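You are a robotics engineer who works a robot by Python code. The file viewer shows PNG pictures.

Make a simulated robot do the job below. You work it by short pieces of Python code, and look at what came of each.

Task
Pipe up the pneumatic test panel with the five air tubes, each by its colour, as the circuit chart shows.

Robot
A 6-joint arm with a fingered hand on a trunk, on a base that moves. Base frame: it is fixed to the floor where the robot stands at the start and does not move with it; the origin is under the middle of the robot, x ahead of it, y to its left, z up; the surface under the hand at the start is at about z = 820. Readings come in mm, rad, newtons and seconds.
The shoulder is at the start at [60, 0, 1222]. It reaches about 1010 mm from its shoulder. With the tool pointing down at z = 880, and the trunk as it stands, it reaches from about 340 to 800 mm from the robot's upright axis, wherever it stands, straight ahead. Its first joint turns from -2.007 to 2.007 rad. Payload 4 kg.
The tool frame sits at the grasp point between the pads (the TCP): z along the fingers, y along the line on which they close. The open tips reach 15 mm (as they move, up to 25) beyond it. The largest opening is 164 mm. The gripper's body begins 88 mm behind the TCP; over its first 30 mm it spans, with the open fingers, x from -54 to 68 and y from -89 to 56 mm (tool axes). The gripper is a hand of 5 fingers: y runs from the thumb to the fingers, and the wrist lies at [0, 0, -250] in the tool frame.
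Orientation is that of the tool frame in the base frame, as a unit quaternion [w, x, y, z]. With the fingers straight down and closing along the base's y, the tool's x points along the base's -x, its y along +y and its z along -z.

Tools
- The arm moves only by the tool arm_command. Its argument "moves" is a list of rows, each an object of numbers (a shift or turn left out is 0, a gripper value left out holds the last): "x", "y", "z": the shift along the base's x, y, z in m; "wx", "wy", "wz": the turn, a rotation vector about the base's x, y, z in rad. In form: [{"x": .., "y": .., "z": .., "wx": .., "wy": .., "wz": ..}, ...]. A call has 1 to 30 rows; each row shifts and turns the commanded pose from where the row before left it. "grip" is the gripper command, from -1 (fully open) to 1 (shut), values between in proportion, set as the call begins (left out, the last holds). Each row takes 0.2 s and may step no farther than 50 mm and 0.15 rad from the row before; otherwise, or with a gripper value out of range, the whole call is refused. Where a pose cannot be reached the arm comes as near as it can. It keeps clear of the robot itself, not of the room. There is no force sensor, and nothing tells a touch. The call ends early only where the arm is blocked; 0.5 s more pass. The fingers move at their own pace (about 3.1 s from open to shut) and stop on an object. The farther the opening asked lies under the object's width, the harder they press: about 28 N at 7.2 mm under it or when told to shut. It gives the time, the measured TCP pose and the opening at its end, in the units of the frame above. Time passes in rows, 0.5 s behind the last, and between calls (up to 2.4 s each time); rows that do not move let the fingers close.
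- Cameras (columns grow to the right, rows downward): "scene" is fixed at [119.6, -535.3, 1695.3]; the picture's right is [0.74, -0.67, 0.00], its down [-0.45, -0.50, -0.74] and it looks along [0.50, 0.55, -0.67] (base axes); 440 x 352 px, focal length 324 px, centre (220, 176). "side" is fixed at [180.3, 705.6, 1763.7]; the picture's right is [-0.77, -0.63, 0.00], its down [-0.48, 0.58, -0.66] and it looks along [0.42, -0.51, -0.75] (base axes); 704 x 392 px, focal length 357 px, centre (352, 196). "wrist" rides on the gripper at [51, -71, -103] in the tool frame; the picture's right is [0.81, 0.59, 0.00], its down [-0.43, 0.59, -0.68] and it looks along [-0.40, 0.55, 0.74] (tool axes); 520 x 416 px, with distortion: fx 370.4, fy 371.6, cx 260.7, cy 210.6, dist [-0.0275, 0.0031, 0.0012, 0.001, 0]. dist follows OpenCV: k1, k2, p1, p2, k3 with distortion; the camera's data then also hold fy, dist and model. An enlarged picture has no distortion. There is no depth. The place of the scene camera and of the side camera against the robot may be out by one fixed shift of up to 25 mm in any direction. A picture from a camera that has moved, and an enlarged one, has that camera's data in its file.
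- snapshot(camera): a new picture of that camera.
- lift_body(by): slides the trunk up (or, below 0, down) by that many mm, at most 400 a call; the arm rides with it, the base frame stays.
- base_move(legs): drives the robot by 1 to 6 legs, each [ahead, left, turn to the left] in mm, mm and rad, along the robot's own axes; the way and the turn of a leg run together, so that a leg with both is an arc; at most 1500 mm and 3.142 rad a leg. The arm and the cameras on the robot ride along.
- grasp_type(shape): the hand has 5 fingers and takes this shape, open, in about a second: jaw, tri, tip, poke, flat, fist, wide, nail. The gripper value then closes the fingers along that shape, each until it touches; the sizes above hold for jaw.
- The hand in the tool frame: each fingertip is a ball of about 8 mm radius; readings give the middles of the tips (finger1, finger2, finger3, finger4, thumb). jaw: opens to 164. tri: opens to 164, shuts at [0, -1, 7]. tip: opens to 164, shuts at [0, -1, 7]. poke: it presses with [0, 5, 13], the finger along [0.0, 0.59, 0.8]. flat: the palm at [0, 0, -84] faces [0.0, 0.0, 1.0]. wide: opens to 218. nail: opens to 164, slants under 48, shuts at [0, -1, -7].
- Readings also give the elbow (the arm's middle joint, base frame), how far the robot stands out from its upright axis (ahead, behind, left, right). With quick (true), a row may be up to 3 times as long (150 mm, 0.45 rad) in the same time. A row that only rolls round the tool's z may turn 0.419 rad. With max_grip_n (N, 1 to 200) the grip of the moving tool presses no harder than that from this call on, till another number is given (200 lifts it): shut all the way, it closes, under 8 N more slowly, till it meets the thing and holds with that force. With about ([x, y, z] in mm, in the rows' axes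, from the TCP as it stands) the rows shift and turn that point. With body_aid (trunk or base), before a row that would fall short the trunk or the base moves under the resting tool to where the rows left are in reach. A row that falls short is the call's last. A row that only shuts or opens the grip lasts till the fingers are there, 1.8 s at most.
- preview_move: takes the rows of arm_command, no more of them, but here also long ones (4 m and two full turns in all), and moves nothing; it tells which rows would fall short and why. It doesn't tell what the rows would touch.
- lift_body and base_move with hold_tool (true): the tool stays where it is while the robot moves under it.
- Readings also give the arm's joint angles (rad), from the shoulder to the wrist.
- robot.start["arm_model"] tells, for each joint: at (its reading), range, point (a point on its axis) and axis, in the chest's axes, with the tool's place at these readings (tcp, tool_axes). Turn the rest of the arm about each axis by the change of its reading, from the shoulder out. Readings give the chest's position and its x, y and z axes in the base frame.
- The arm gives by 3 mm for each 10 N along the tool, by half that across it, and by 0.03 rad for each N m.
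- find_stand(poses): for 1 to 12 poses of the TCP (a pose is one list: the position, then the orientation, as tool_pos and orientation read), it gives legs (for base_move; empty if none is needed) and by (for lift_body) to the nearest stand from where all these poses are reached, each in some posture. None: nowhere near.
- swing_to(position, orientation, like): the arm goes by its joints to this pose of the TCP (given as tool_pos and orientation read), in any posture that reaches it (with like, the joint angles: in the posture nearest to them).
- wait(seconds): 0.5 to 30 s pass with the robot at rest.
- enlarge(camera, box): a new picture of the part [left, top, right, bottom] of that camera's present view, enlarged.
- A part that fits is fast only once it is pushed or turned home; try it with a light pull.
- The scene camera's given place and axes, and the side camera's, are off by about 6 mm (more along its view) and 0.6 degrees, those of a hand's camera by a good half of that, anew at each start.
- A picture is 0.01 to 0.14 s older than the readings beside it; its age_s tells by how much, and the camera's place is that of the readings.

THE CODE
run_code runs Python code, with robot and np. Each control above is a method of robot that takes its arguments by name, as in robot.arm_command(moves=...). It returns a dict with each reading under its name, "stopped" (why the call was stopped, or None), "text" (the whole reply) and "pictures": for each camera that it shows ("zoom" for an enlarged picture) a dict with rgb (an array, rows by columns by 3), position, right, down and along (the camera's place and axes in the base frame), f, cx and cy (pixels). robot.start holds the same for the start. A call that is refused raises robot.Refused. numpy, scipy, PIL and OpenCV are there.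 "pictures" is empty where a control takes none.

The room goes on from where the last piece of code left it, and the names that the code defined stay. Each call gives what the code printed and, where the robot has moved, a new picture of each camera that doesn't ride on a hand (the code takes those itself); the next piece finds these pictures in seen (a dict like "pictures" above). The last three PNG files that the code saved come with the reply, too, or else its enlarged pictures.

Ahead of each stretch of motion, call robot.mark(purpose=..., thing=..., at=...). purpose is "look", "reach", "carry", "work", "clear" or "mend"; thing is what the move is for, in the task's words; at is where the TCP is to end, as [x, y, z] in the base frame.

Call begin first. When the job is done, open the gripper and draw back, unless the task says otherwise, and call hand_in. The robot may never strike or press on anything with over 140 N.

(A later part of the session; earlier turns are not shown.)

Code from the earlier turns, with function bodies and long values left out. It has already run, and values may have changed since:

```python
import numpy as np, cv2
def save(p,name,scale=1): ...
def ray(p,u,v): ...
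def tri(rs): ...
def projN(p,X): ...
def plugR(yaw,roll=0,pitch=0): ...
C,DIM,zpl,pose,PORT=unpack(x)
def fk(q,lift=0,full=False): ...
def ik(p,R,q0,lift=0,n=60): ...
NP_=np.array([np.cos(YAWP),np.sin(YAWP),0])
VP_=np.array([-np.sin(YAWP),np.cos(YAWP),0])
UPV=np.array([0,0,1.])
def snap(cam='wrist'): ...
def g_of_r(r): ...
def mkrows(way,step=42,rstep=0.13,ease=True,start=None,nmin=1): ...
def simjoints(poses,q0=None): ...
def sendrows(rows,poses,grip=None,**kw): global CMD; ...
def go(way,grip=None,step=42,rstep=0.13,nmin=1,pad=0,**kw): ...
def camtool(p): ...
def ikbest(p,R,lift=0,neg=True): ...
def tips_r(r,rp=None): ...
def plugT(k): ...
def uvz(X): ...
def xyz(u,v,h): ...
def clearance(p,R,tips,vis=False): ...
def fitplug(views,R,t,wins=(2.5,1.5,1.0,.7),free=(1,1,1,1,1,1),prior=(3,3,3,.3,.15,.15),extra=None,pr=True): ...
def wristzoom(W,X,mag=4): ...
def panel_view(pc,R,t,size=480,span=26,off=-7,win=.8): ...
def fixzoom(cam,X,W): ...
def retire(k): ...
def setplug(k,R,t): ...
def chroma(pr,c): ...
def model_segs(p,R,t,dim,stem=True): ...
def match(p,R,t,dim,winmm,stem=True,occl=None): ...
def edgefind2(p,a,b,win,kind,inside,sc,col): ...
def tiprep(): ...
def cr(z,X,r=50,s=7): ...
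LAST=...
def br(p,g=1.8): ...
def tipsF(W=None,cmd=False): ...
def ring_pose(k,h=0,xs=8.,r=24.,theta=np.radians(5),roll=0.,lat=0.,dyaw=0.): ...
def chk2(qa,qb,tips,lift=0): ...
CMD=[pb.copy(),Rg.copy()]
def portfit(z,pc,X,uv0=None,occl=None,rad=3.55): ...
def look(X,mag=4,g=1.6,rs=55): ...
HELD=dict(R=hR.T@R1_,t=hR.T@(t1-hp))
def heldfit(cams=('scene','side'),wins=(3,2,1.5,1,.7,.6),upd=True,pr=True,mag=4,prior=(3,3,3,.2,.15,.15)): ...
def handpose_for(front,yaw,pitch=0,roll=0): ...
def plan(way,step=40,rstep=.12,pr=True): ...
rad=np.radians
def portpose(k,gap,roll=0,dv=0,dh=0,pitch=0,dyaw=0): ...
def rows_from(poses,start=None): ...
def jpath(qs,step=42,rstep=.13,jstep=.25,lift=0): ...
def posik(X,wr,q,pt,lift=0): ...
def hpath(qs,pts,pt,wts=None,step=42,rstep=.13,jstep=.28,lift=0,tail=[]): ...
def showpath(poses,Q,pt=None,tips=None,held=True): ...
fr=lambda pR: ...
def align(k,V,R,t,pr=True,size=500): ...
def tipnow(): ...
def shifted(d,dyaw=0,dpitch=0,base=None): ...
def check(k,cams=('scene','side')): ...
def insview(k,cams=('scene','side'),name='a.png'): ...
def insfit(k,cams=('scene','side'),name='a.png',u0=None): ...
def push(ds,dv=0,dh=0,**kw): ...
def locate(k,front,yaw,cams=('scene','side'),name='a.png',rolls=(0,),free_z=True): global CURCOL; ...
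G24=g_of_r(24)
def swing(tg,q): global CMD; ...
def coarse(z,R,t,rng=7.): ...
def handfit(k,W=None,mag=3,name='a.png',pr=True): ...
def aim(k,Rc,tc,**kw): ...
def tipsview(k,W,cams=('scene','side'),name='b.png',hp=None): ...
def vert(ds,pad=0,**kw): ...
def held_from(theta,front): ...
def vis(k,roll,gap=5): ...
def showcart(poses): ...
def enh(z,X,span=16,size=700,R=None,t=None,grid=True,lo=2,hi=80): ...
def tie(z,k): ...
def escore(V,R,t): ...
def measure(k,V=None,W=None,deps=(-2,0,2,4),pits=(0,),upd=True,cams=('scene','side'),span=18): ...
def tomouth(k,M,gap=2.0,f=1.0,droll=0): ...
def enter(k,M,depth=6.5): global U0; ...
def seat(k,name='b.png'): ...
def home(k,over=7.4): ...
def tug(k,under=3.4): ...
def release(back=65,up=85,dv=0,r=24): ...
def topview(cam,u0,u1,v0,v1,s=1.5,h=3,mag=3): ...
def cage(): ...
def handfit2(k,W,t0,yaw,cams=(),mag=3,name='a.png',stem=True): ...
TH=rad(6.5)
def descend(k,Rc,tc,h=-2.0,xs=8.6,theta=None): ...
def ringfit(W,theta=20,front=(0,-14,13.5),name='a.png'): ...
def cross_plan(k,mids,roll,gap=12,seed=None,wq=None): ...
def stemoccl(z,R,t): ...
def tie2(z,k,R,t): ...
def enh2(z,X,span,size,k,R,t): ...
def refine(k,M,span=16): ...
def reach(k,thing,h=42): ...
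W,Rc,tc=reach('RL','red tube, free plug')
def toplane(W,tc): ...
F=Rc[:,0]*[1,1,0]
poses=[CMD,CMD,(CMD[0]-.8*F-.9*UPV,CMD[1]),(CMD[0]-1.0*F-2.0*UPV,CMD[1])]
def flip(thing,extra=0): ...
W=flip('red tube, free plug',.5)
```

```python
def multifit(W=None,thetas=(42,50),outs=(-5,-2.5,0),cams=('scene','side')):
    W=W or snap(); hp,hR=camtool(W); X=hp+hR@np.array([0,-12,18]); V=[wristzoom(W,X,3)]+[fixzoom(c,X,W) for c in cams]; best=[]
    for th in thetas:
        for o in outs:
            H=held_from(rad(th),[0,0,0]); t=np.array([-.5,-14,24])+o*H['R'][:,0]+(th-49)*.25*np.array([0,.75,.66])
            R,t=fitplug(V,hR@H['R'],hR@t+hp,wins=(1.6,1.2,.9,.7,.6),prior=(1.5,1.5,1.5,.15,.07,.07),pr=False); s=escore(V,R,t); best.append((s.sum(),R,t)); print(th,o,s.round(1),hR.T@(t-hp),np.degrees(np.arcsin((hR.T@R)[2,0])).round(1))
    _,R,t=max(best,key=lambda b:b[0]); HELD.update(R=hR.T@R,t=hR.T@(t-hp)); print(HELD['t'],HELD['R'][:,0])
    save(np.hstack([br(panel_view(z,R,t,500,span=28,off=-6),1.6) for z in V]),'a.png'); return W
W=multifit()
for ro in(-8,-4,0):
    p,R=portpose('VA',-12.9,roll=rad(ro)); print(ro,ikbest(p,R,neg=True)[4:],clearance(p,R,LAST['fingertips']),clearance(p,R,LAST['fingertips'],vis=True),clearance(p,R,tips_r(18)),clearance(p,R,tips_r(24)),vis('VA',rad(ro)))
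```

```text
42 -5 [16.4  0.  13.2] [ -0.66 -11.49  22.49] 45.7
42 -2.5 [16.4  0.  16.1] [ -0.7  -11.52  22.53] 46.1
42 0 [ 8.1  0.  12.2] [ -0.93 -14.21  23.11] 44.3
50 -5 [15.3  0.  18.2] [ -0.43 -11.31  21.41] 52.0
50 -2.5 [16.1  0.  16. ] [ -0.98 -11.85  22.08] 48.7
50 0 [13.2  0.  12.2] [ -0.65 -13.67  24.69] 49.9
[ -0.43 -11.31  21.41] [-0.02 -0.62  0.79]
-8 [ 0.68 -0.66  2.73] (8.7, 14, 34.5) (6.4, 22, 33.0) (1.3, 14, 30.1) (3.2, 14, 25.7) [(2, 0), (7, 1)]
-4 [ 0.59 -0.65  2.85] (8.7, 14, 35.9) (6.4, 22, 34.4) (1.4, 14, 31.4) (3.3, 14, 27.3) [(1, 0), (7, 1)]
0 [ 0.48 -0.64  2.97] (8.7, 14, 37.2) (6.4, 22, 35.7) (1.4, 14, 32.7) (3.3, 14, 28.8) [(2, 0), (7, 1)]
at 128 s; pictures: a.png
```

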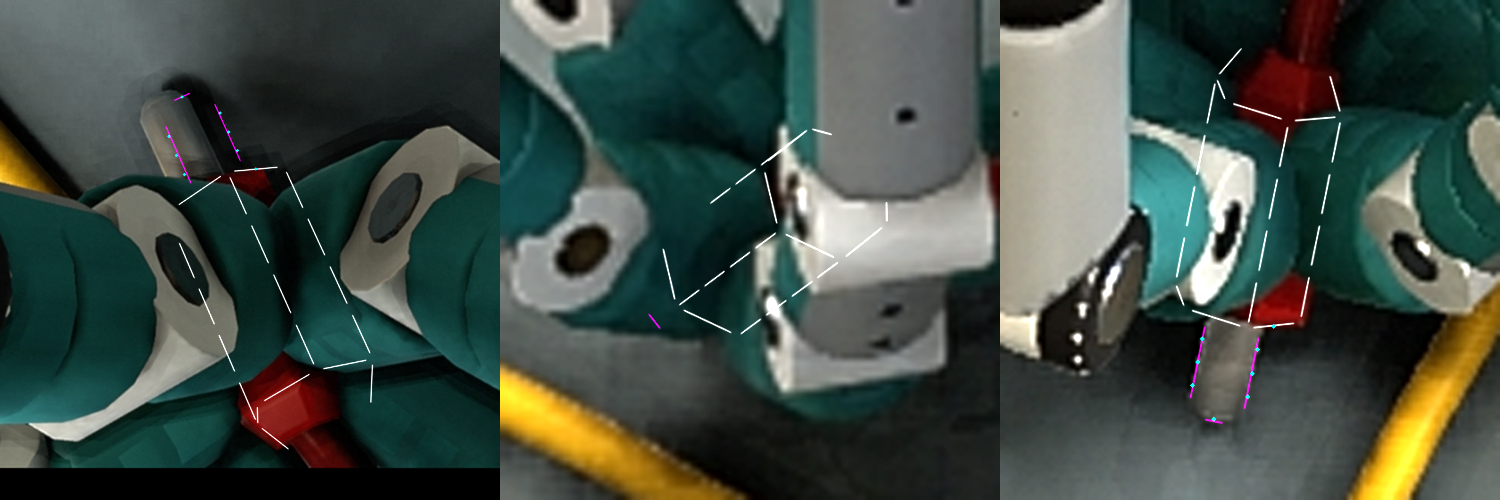

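```python
hp,hR=camtool(W); R,t=hR@HELD['R'],hR@HELD['t']+hp; X=hp+hR@np.array([0,-12,18]); V=[wristzoom(W,X,3),fixzoom('side',X,W)]
def px(z,x,y,size=500,span=28,off=-6):
    sc=z['f']/np.linalg.norm(t-z['position']); r=int(span*sc); return projN(z,t+off*R[:,0])+(np.array([x,y])-size/2)*2*r/size
tipX,e1=tri([ray(V[0],*px(V[0],163,102)),ray(V[1],*px(V[1],213,408))]); tailX,e2=tri([ray(V[0],*px(V[0],300,425)),ray(V[1],*px(V[1],298,62))])
a=tipX-tailX; print(e1,e2,np.linalg.norm(a)); a/=np.linalg.norm(a); R=plugR(np.arctan2(a[1],a[0]),0,-np.arcsin(a[2])); t=tipX-12.9*a
print(hR.T@(t-hp),hR.T@a)
R,t=fitplug(V,R,t,wins=(1,.8,.7,.6),prior=(1,1,1,.15,.04,.04)); HELD.update(R=hR.T@R,t=hR.T@(t-hp)); print(HELD['t'],HELD['R'][:,0],np.degrees(np.arcsin(HELD['R'][2,0])),uvz(t+12.9*R[:,0]))
save(np.hstack([br(panel_view(z,R,t,600,span=28,off=-6),1.6) for z in V]),'a.png')
for ro in(-8,-4,0):
    p,R=portpose('VA',-12.9,roll=rad(ro)); print(ro,ikbest(p,R,neg=True)[4:],clearance(p,R,LAST['fingertips']),clearance(p,R,LAST['fingertips'],vis=True),clearance(p,R,tips_r(18)),clearance(p,R,tips_r(24)),vis('VA',rad(ro)))
```

```text
[0.74, 0.74] [1.02, 1.02] 39.21236980363498
[ -1.37 -13.39  17.99] [ 0.01 -0.66  0.75]
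fit cost 2.9 n [10, 7] shift [ 0.8  -0.55 -0.76] [ 0.85 -0.21  2.53]
[ -1.41 -13.38  19.04] [-0.04 -0.66  0.75] 48.40373643834919 [-271.67  507.94    4.87]
-8 [ 0.77 -0.58  2.64] (7.1, 14, 34.1) (4.8, 22, 32.6) (-1.1, 14, 29.9) (0.1, 14, 25.7) [(1, 0), (7, 1)]
-4 [ 0.66 -0.56  2.78] (7.1, 14, 35.4) (4.8, 22, 33.9) (-1.1, 14, 31.1) (0.1, 14, 27.2) [(1, 0), (7, 1)]
0 [ 0.54 -0.55  2.92] (7.1, 14, 36.8) (4.8, 22, 35.3) (-1.2, 14, 32.4) (0.0, 14, 28.7) [(1, 0), (7, 1)]
at 128 s; pictures: a.png
```

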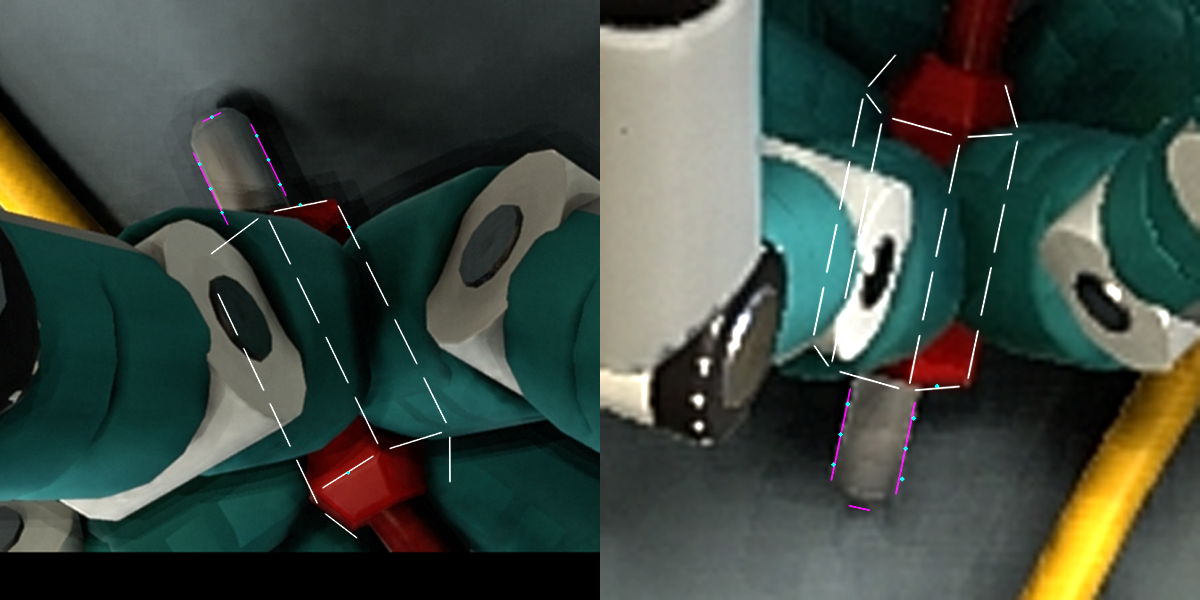

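```python
rows,poses=cross_plan('VA',[xyz(-215,492,82),xyz(-140,462,90)],rad(-5))
```

```text
[-269.  498.   32.] [114.  44.] [0.19 0.48 1.68] (213.9, 0, 37.1)
[-258.  497.   59.] [106.  44.] [0.19 0.45 1.75] (210.2, 0, 63.2)
[-241.  495.   71.] [97. 43.] [0.2  0.4  1.83] (201.3, 0, 74.6)
[-226.  493.   79.] [88. 41.] [0.2  0.34 1.91] (192.8, 0, 81.0)
[-213.  492.   82.] [81. 39.] [0.21 0.28 1.99] (186.1, 0, 83.5)
[-201.  489.   85.] [73. 37.] [0.22 0.21 2.08] (180.6, 0, 84.3)
[-190.  485.   86.] [66. 34.] [0.23 0.14 2.17] (174.5, 1, 84.7)
[-179.  481.   88.] [60. 31.] [0.25 0.07 2.25] (167.2, 1, 84.6)
[-168.  476.   89.] [54. 28.] [ 0.26 -0.01  2.34] (160.1, 1, 84.3)
[-156.  470.   90.] [48. 25.] [ 0.27 -0.08  2.42] (153.0, 1, 83.6)
[-145.  465.   90.] [42. 21.] [ 0.29 -0.16  2.51] (145.9, 1, 82.5)
[-134.  459.   90.] [37. 18.] [ 0.31 -0.23  2.59] (138.1, 1, 80.9)
[-122.  451.   88.] [31. 14.] [ 0.33 -0.31  2.67] (129.7, 2, 78.0)
[-110.  441.   85.] [26. 11.] [ 0.35 -0.39  2.75] (118.4, 2, 72.9)
[-96. 429.  80.] [21.  8.] [ 0.38 -0.47  2.82] (104.7, 2, 66.2)
[-74. 419.  73.] [15.  4.] [ 0.44 -0.54  2.87] (82.5, 14, 56.3)
[-41. 417.  61.] [10.  1.] [ 0.58 -0.59  2.83] (48.5, 14, 42.4)
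[-25. 420.  55.] [7. 0.] [ 0.67 -0.61  2.79] (31.9, 14, 35.1)
every row is in reach
fingertips at the last pose, as now bent (base frame): [[763.0, 269.0, 878.0], [754.0, 268.0, 869.0], [752.0, 286.0, 866.0], [76
at 128 s; pictures: scene, side
```

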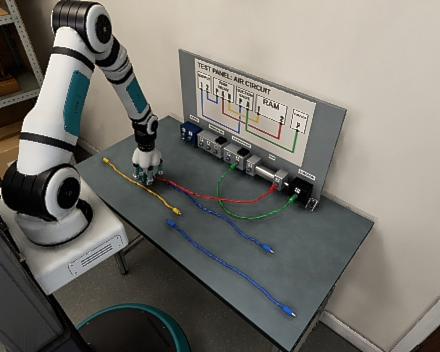

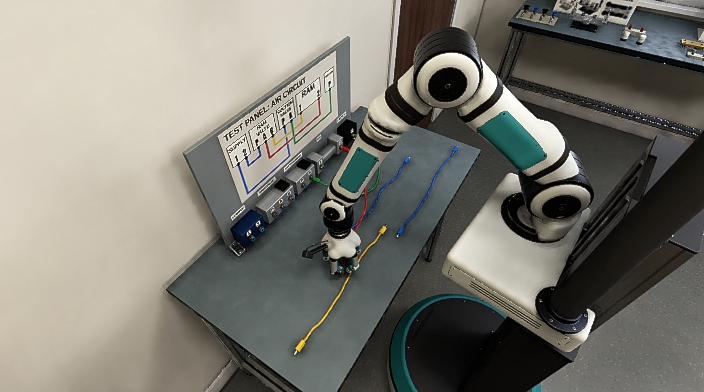

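```python
THING='red tube, plug into Ram valve A'
robot.mark(purpose='carry',thing='red tube, plug for Ram valve A',at=[float(x) for x in poses[-1][0]])
r=sendrows(rows,poses)
M=measure('VA',deps=(-3,-1.5,0,1.5,3)); save(M['W'],'c.png',2)
```

```text
t 131.8 pos [754.5, 276.5, 876.0] q [-0.275, 0.682, -0.604, 0.308] w 20.4 stopped None
 joints [-0.499, 0.871, 0.0, 1.979, 0.681, -0.611, 2.784] base [114.1, 58.9, -0.001] trunk [-750.0, 240.0]
 tips [[8.4, -4.8, 3.8], [8.7, 8.5, 3.9], [-10.3, 8.8, 4.8], [-11.4, -4.8, 4.2], [0.0, -11.3, 0.9]]
 err [-0.46 -0.98 -0.78] [-0.17  0.04 -0.01]
  start -3 0 score [23.7  0.9  6.3] d [10.58  1.94  0.85] yaw,pitch -2.6 3.9
  start -1.5 0 score [24.2  1.1  6.3] d [10.54  1.92  0.86] yaw,pitch -2.3 3.3
  start 0 0 score [24.5  2.3 15.3] d [9.18 1.12 3.5 ] yaw,pitch -2.0 2.0
  start 1.5 0 score [24.2  2.6 16.3] d [8.97 1.02 3.86] yaw,pitch -2.2 2.0
  start 3 0 score [24.3  3.1 14.2] d [8.76 0.94 4.18] yaw,pitch -2.3 1.4
tied [([1.5, -1.1, 0.4], np.float64(0.97), 40), ([-0.0, -0.1, -0.1], np.float64(0.89), 40), ([-0.0, -0.1, -0.0], np.float64(0.93), 40)]
in hand [ -2.64 -12.22  23.74] [-0.   -0.64  0.77] theta 50.5
hole-tip (u,v,h) [8.97 1.02 3.86] dyaw -2.2 pitch 2.0
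at 132 s; pictures: scene, side, a.png, c.png
```

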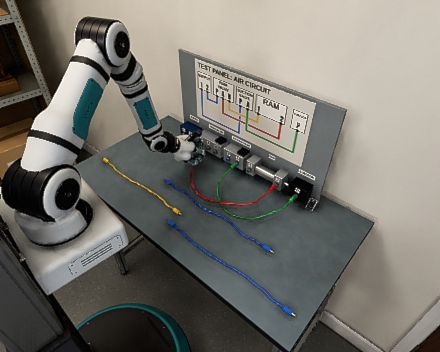

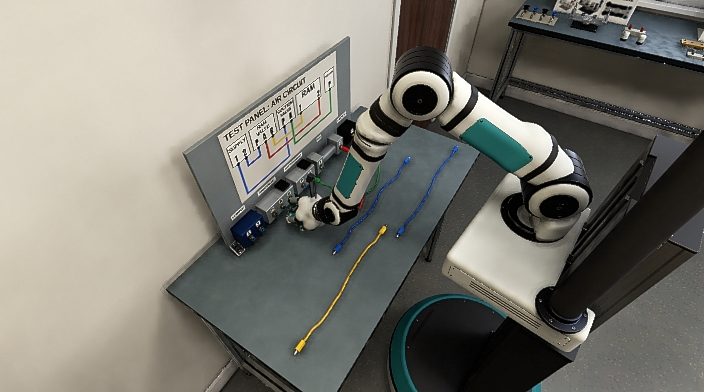

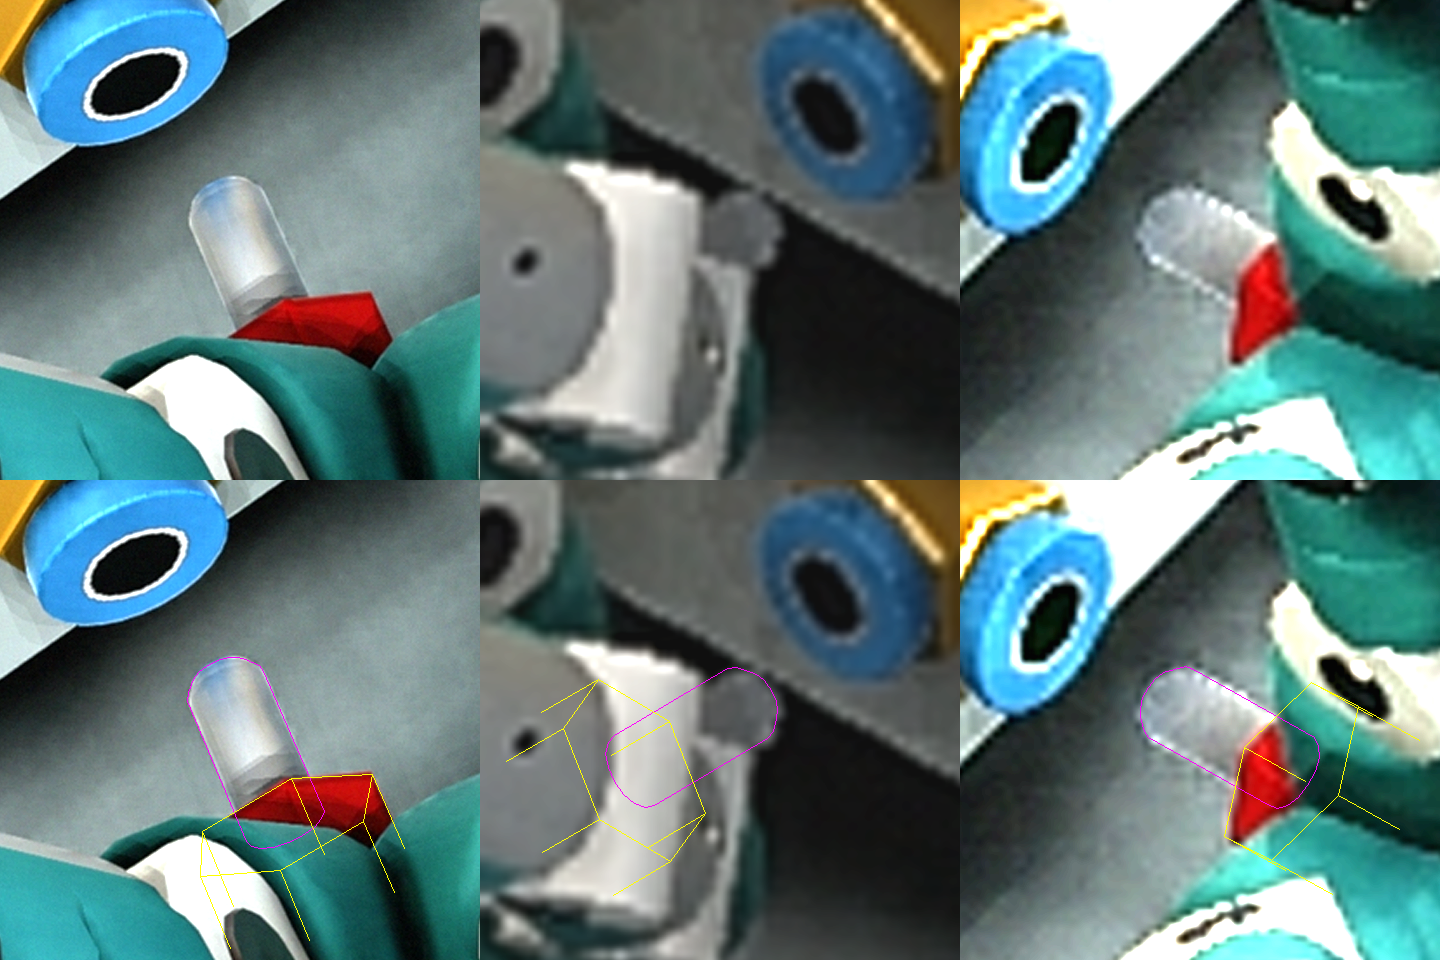

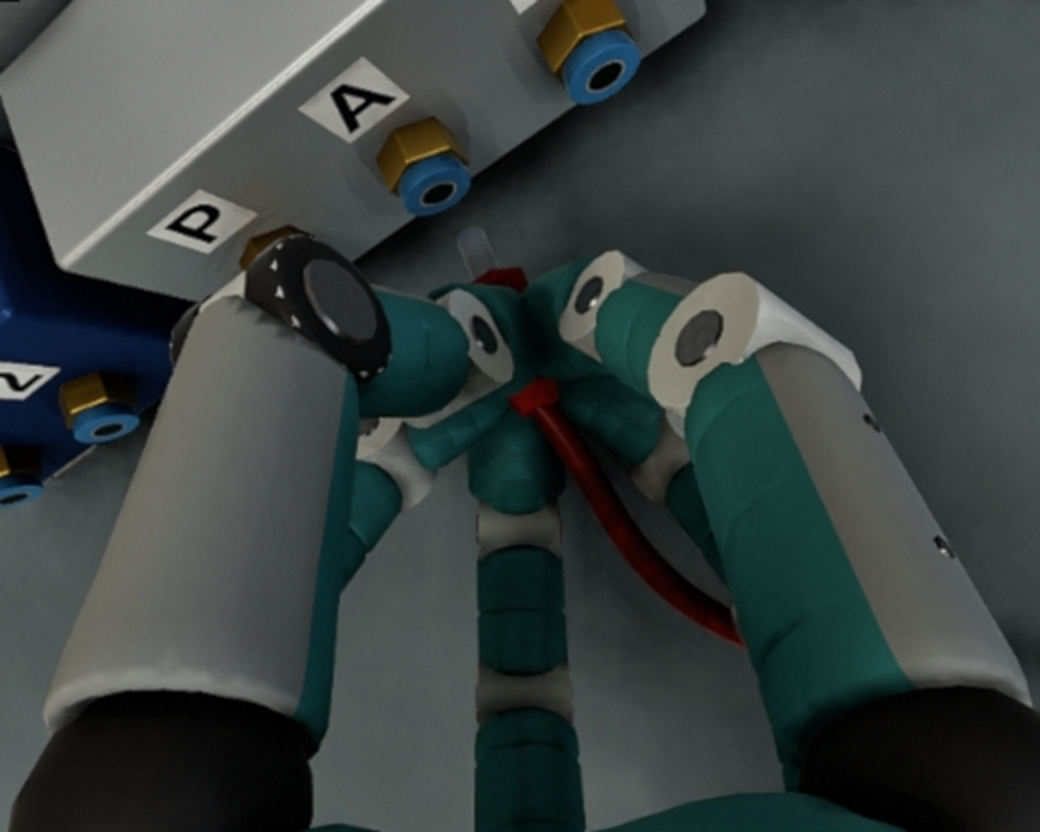

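```python
tg=tomouth('VA',M,f=.8,gap=2.5,droll=rad(-1))
q,e=ik(*tg,LAST['joint angles']); assert abs(q[6])<2.93
robot.mark(purpose='carry',thing='red tube, plug for Ram valve A',at=[float(x) for x in tg[0]])
r=go([tg],nmin=2); M=measure('VA',deps=(-3,-1.5,0,1.5)); M=refine('VA',M)
```

```text
joints [ 0.62 -0.63  2.79] home [ 0.64 -0.6   2.76] retreat [ 0.73 -0.6   2.72] clear home (11.2, 14, 36.9) (4.5, 14, 28.6)
t 132.5 pos [760.7, 278.8, 880.5] q [-0.286, 0.687, -0.588, 0.316] w 19.9 stopped None
 joints [-0.49, 0.874, 0.0, 1.979, 0.618, -0.634, 2.803] base [114.1, 58.9, -0.001] trunk [-750.0, 240.0]
 tips [[9.4, -5.2, 5.5], [8.7, 8.5, 3.9], [-10.3, 8.8, 4.8], [-11.4, -4.8, 4.2], [0.0, -11.3, 0.9]]
 err [-0.56  0.67  0.89] [ 0.2  -0.02 -0.09]
  start -3 0 score [23.7  0.8  6.8] d [ 3.82 -0.51 -2.48] yaw,pitch 1.2 1.2
  start -1.5 0 score [24.2  0.8 16.2] d [ 3.19 -0.79 -1.42] yaw,pitch 0.6 0.6
  start 0 0 score [24.4  1.1 19. ] d [ 2.59 -1.13 -0.32] yaw,pitch 0.7 0.1
  start 1.5 0 score [24.4  1.1 19. ] d [ 2.57 -1.12 -0.31] yaw,pitch 0.5 -0.0
tied [([0.4, -0.8, -0.1], np.float64(0.98), 40), ([-0.2, -0.1, -0.2], np.float64(0.92), 40), ([-0.1, -0.1, -0.0], np.float64(0.93), 40)]
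in hand [ -2.54 -12.48  23.63] [-0.02 -0.64  0.76] theta 49.9
hole-tip (u,v,h) [ 2.59 -1.13 -0.32] dyaw 0.7 pitch 0.1
  retie [ 0.01 -0.01  0.  ] 1.0 30
refined hole-tip [ 2.52 -1.14 -0.23] dyaw 0.6 pitch -0.0 [24.4  1.8 19.6]
at 133 s; pictures: scene, side, a.png
```

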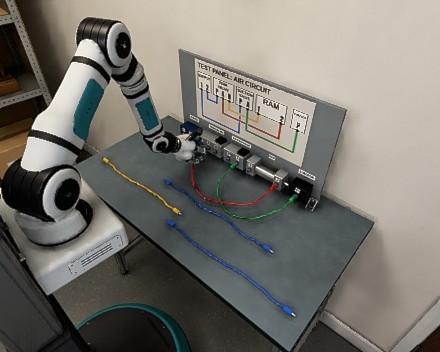

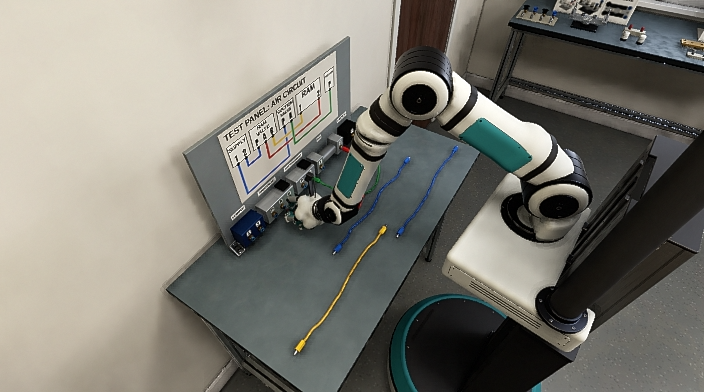

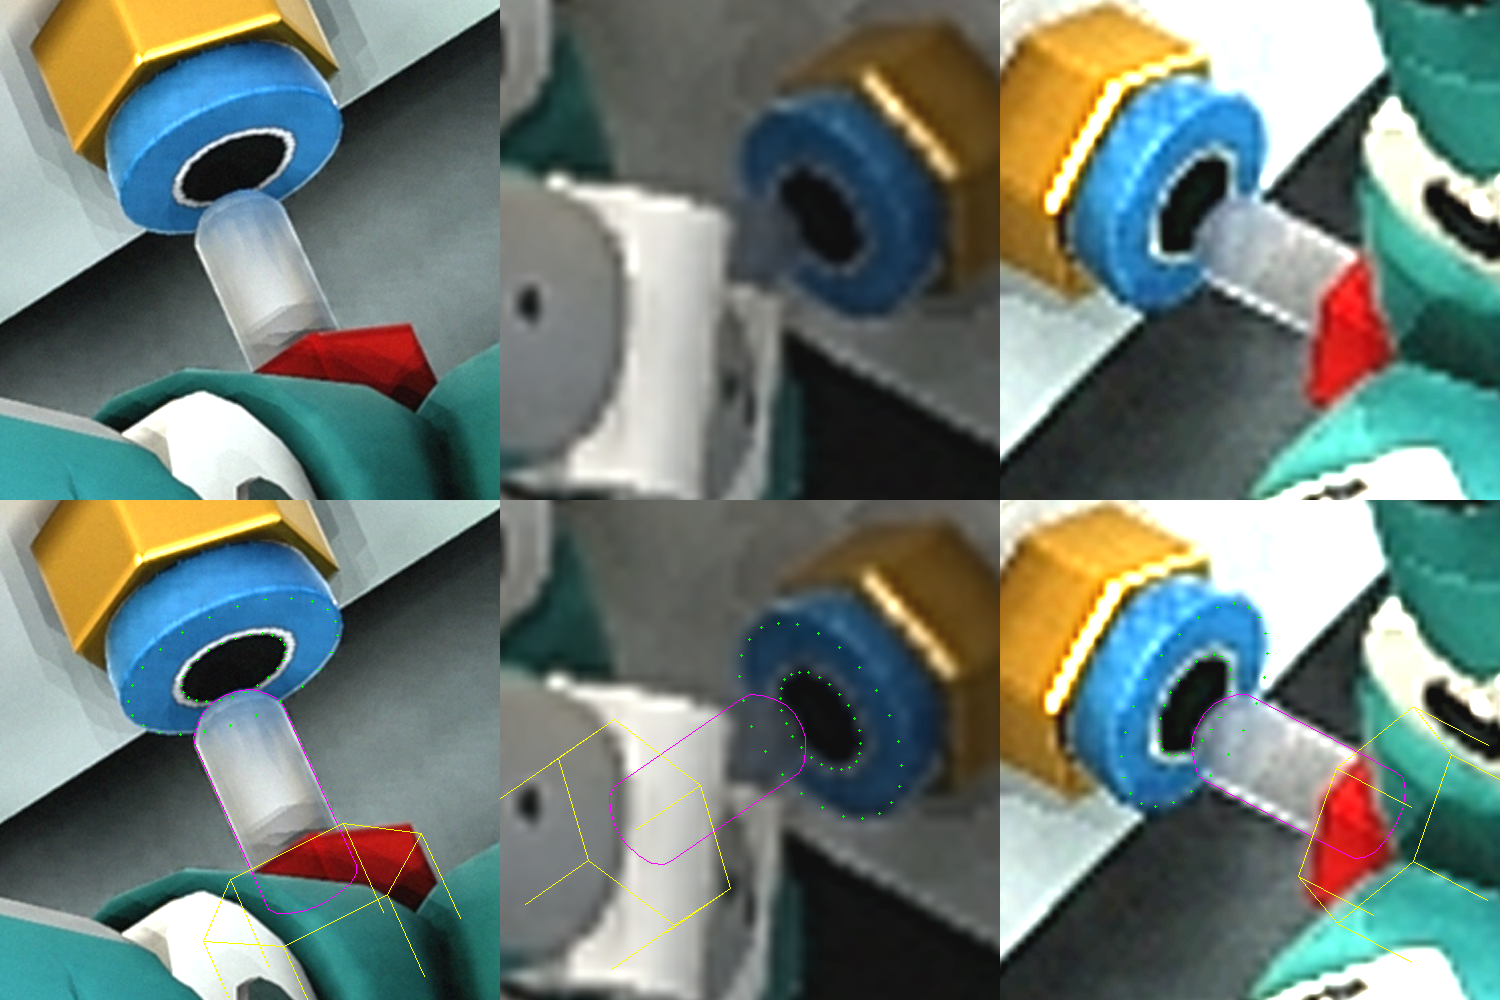

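```python
r=enter('VA',M); W,V=seat('VA')
```

```text
t 133.8 pos [767.6, 278.6, 878.8] q [-0.286, 0.688, -0.588, 0.315] w 19.4 stopped None
 joints [-0.48, 0.885, 0.0, 1.955, 0.614, -0.62, 2.794] base [114.1, 58.9, -0.001] trunk [-750.0, 240.0]
 tips [[8.9, -4.0, 5.2], [8.9, 8.9, 5.1], [-9.8, 9.0, 5.2], [-11.4, -4.8, 4.2], [0.0, -11.3, 0.9]]
 err [-2.75  0.54 -0.58] [0.23 0.09 0.01]
 in hand shift (plug axes) [-0.24 -0.15 -0.02] commanded past contact -6.4 yield 2.7
at 134 s; pictures: scene, side, b.png
```

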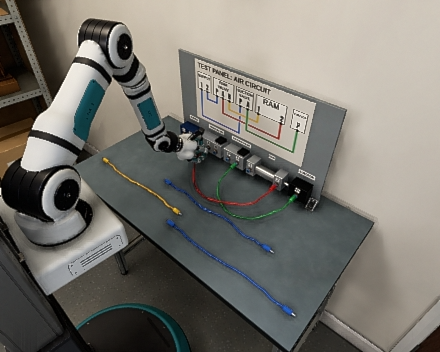

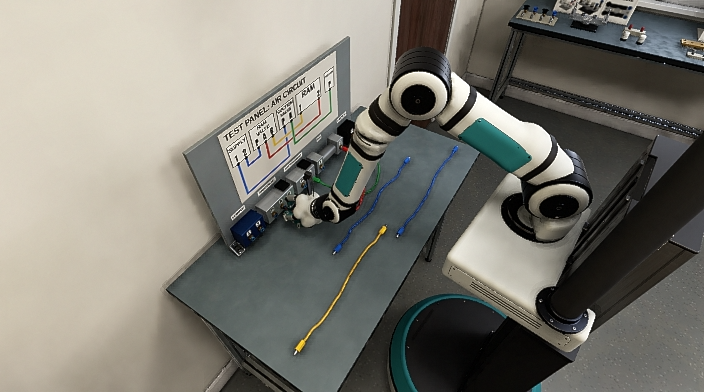

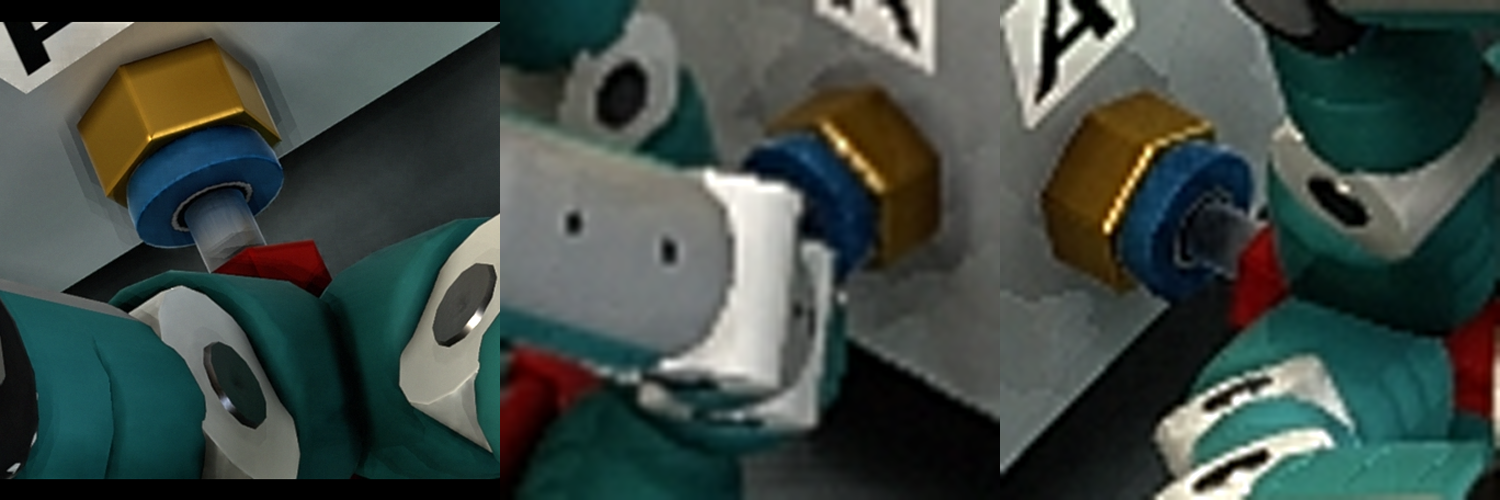

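```python
W,V=home('VA')
```

```text
t 135.0 pos [778.4, 280.8, 881.0] q [-0.286, 0.689, -0.587, 0.314] w 19.8 stopped None
 joints [-0.471, 0.895, 0.0, 1.923, 0.623, -0.597, 2.773] base [114.0, 58.9, -0.001] trunk [-750.0, 240.0]
 tips [[8.5, -3.6, 4.5], [9.3, 8.6, 3.7], [-9.8, 9.0, 5.2], [-11.4, -4.8, 4.2], [0.4, -10.0, 0.0]]
 err [-5.66  1.12  1.62] [0.23 0.17 0.19]
 in hand shift (plug axes) [-0.17  0.3  -0.04] commanded past contact 7.4 yield 5.5
at 135 s; pictures: scene, side, a.png
```

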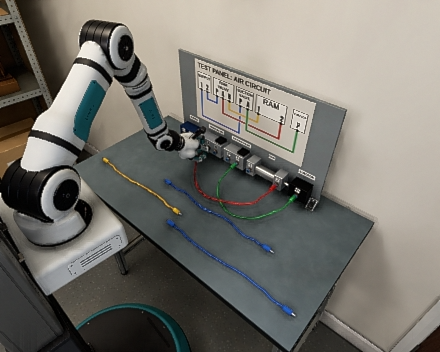

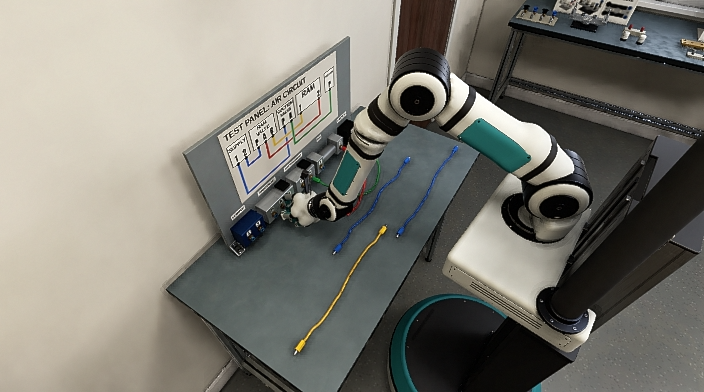

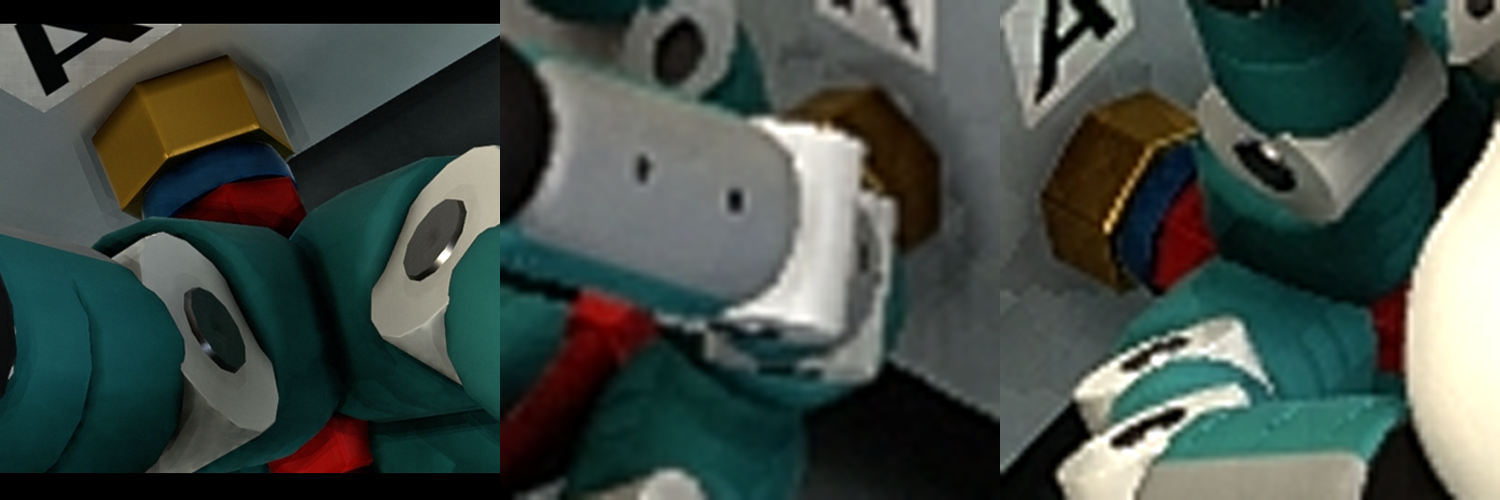

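```python
W,V=tug('VA')
```

```text
t 135.9 pos [777.5, 279.5, 879.4] q [-0.288, 0.688, -0.586, 0.316] w 19.7 stopped None
 joints [-0.473, 0.89, 0.0, 1.939, 0.611, -0.613, 2.789] base [114.4, 59.0, -0.001] trunk [-750.0, 240.0]
 tips [[8.9, -5.4, 6.3], [8.5, 7.0, 4.2], [-9.9, 7.7, 5.5], [-11.4, -4.8, 4.2], [1.0, -10.3, 0.9]]
 err [4.17 1.09 0.02] [ 0.25 -0.19  0.21]
 in hand shift (plug axes) [0.5  0.03 0.03] commanded past contact -3.4 yield -4.3
at 136 s; pictures: scene, side, b.png
```

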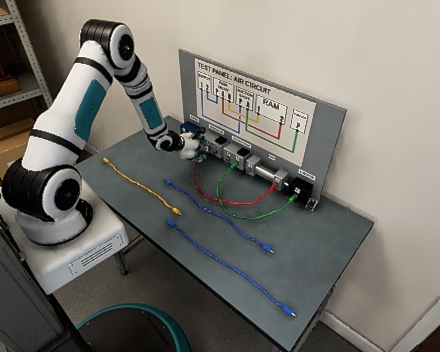

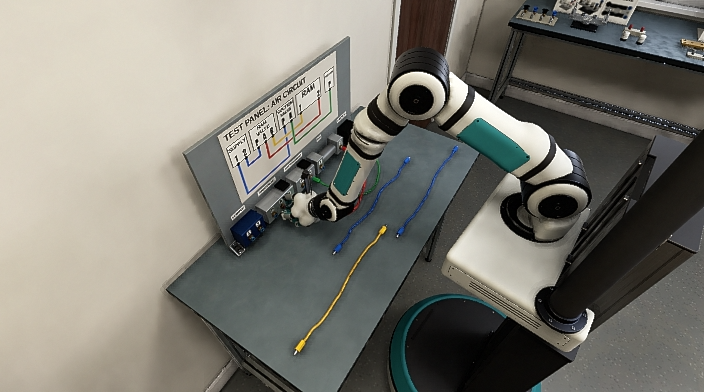

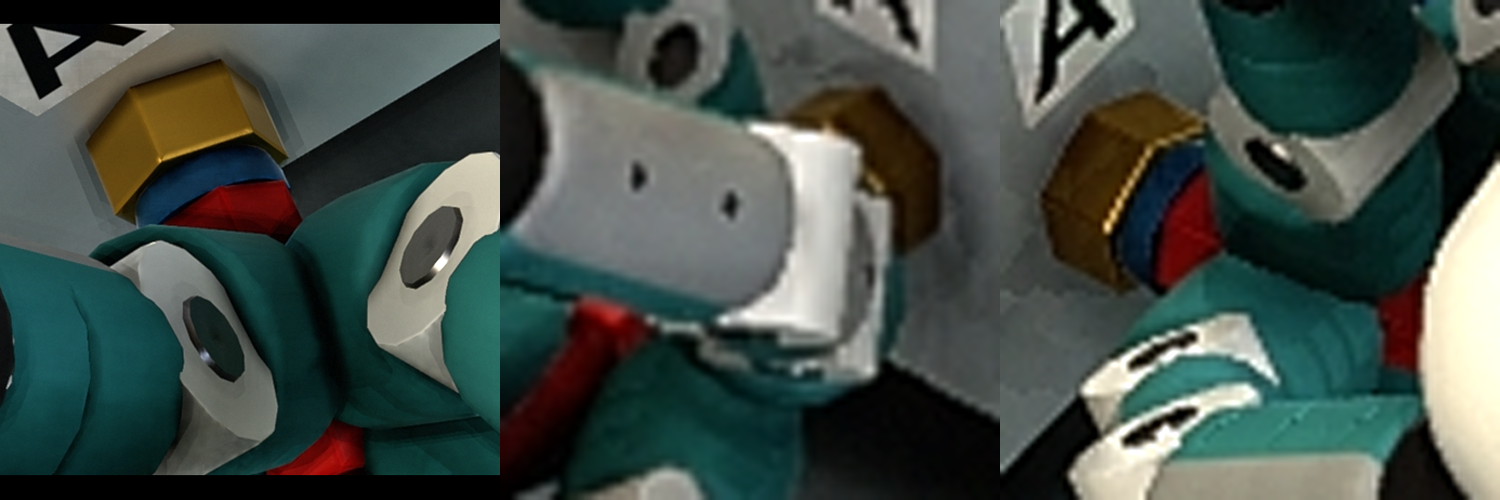

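```python
def release(back=65,up=85,dv=0,r=24,still=2):
    p0,R0=CMD[0].copy(),CMD[1].copy(); w=-R0[:,2]; w=w-(w@NP_)*NP_; w/=np.linalg.norm(w)
    way=[(p0-16*NP_+14*w,R0),(p0-back*NP_+up*w+dv*VP_,R0)]
    rows,poses=mkrows(way,step=30,start=[p0-2*NP_+w,R0]); poses=[(p0-2*NP_+w,R0)]+poses; Q,m=simjoints(poses); print('margins',m); assert m.min()>.03
    robot.mark(purpose='clear',thing=THING,at=[float(x) for x in way[-1][0]])
    return sendrows([{'x':0.0}]*still+rows_from(poses),poses,grip=g_of_r(r))
r=release(70,90,0)
W,V=insview('VA',name='a.png')
save(topview('side',-420,30,-260,820,1.4),'b.png'); save(topview('scene',-420,30,-260,820,1.4),'c.png')
```

```text
margins [1.39 0.9  0.35 2.1  0.79 0.22]
t 138.6 pos [703.0, 281.2, 969.3] q [-0.285, 0.688, -0.588, 0.315] w 32.6 stopped None
 joints [-0.562, 0.576, 0.0, 2.22, 0.764, -0.6, 2.709] base [114.1, 58.9, -0.001] trunk [-750.0, 240.0]
 tips [[23.2, -8.1, 7.7], [15.1, 20.6, 7.1], [-14.9, 20.1, 7.7], [-22.9, -7.1, 6.3], [0.2, -24.3, 5.9]]
 err [0.35 1.19 0.47] [ 0.15  0.16 -0.03]
at 139 s; pictures: scene, side, a.png, b.png, c.png
```

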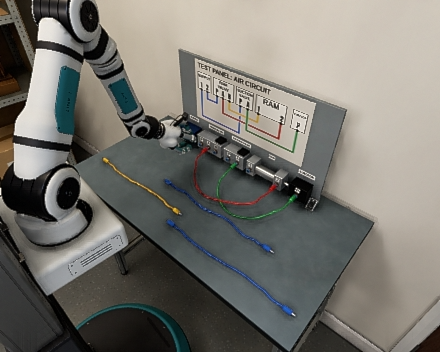

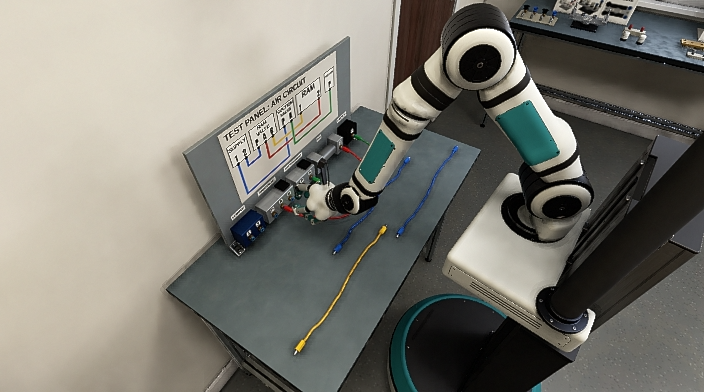

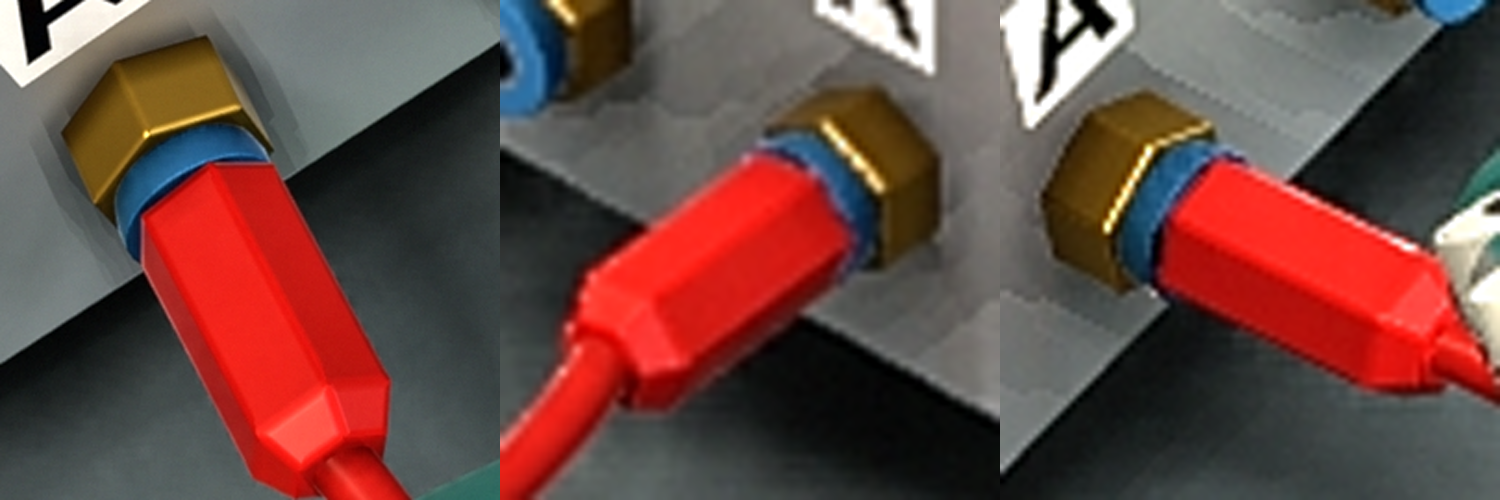

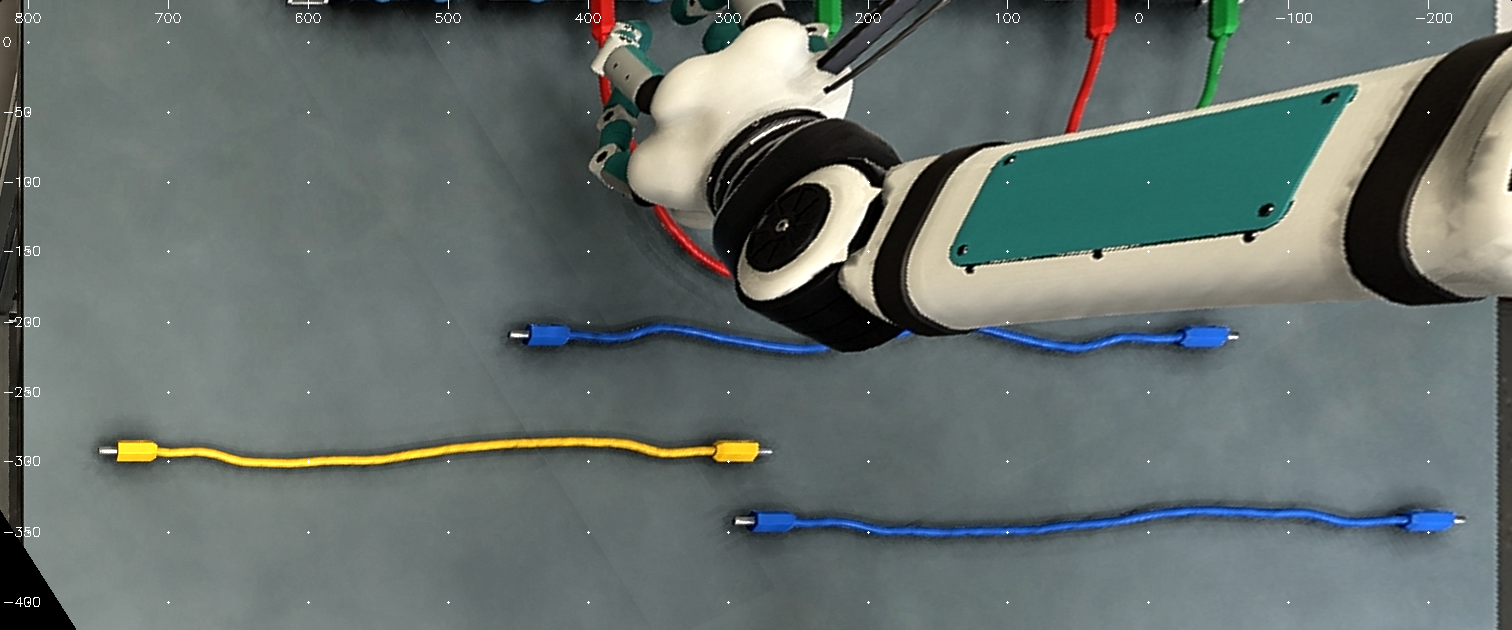

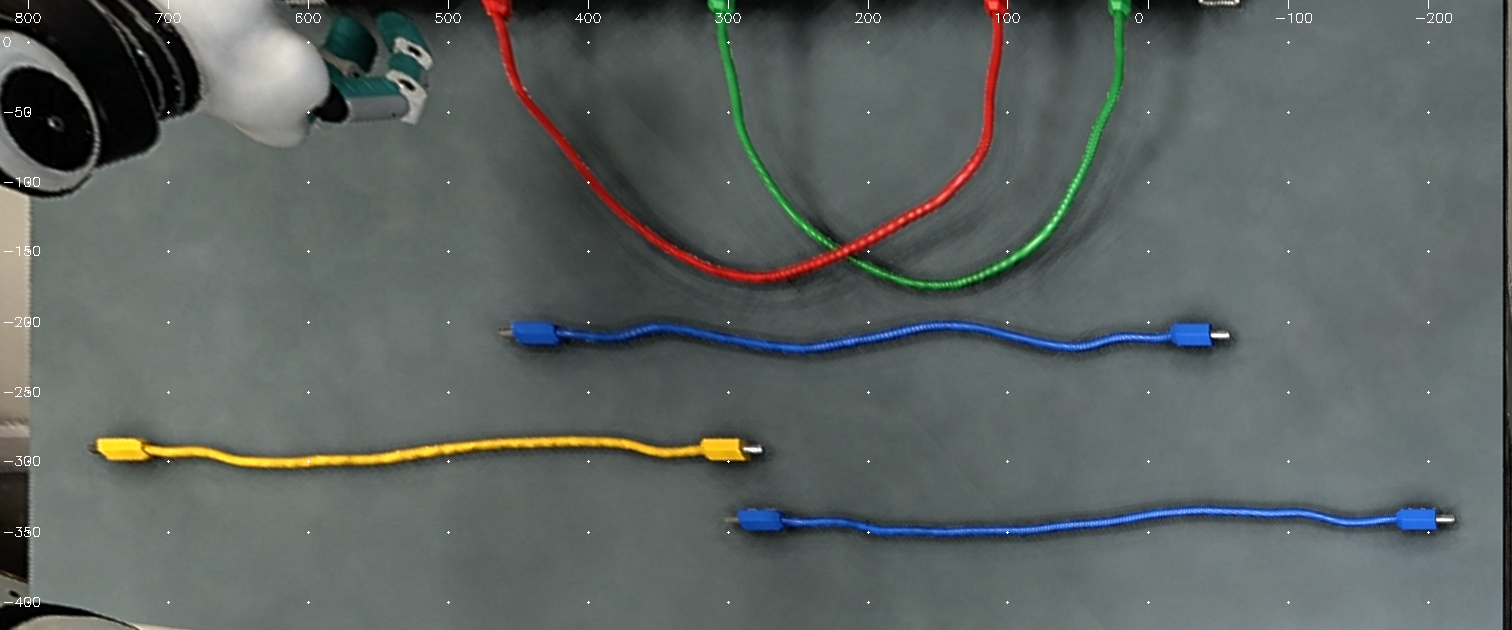

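```python
R,t=locate('AL',plugT('AL')[1],pose['AL'][2],name='b.png'); print('moved',t-plugT('AL')[1])
def swingshow(k,h=42):
    tg=ring_pose(k,h=h,theta=TH); qh=ikbest(*tg,neg=False); qa=np.array(LAST['joint angles'])
    for s in np.linspace(0,1,7): 
        p,R=fk(qa+(qh-qa)*s); print(uvz(p).round(),clearance(p,R,tips_r(24)))
swingshow('AL',36)
W,Rc,tc=reach('AL','blue tube, left plug',36); tc=toplane(W,tc); print(tc-plugT('AL')[1])
```

```text
fit cost 6.4 n [24, 27] shift [0.06 0.06 0.21] [-0.48  0.14 -0.03]
AL front [590.82 284.28 825.99] uvz [-210.25  445.77    6.73] ypr [96.13  0.12 -0.36]
moved [0.04 0.04 0.28]
[-101.  429.  151.] (111.8, 14, 119.6)
[-110.  443.  126.] (103.1, 14, 96.2)
[-123.  452.  103.] (104.9, 2, 76.2)
[-141.  456.   85.] (110.0, 1, 59.6)
[-162.  453.   70.] (120.4, 1, 47.8)
[-186.  444.   60.] (134.8, 0, 40.7)
[-210.  429.   56.] (152.5, 0, 38.5)
[-0.4   0.68  0.    2.02  0.27  0.42  1.61] (103.2, 38.5, 36, 0)
t 141.0 pos [591.9, 267.3, 875.9] q [-0.056, 0.997, 0.058, -0.001] w 32.4 stopped None
 joints [-0.398, 0.67, 0.0, 2.032, 0.267, 0.415, 1.611] base [114.1, 58.9, -0.001] trunk [-750.0, 240.0]
 tips [[23.2, -8.1, 7.7], [15.1, 20.6, 7.1], [-14.9, 20.1, 7.7], [-22.9, -7.1, 6.3], [0.2, -24.3, 5.9]]
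 err [-0.77 -0.41  0.98] [-0.06 -0.27  0.11]
fit cost 5.6 n [14] shift [-0.32 -0.2   0.52] [-1.17  0.22 -0.39]
 vs fixed cams: as read [-2.98 -1.65  0.46] in commanded frame [-1.5  -0.89 -0.88] ypr [95.98  0.06 -0.16] was yaw 96.5
[-1.25 -0.61  0.  ]
at 141 s; pictures: scene, side, b.png, a.png, c.png
```

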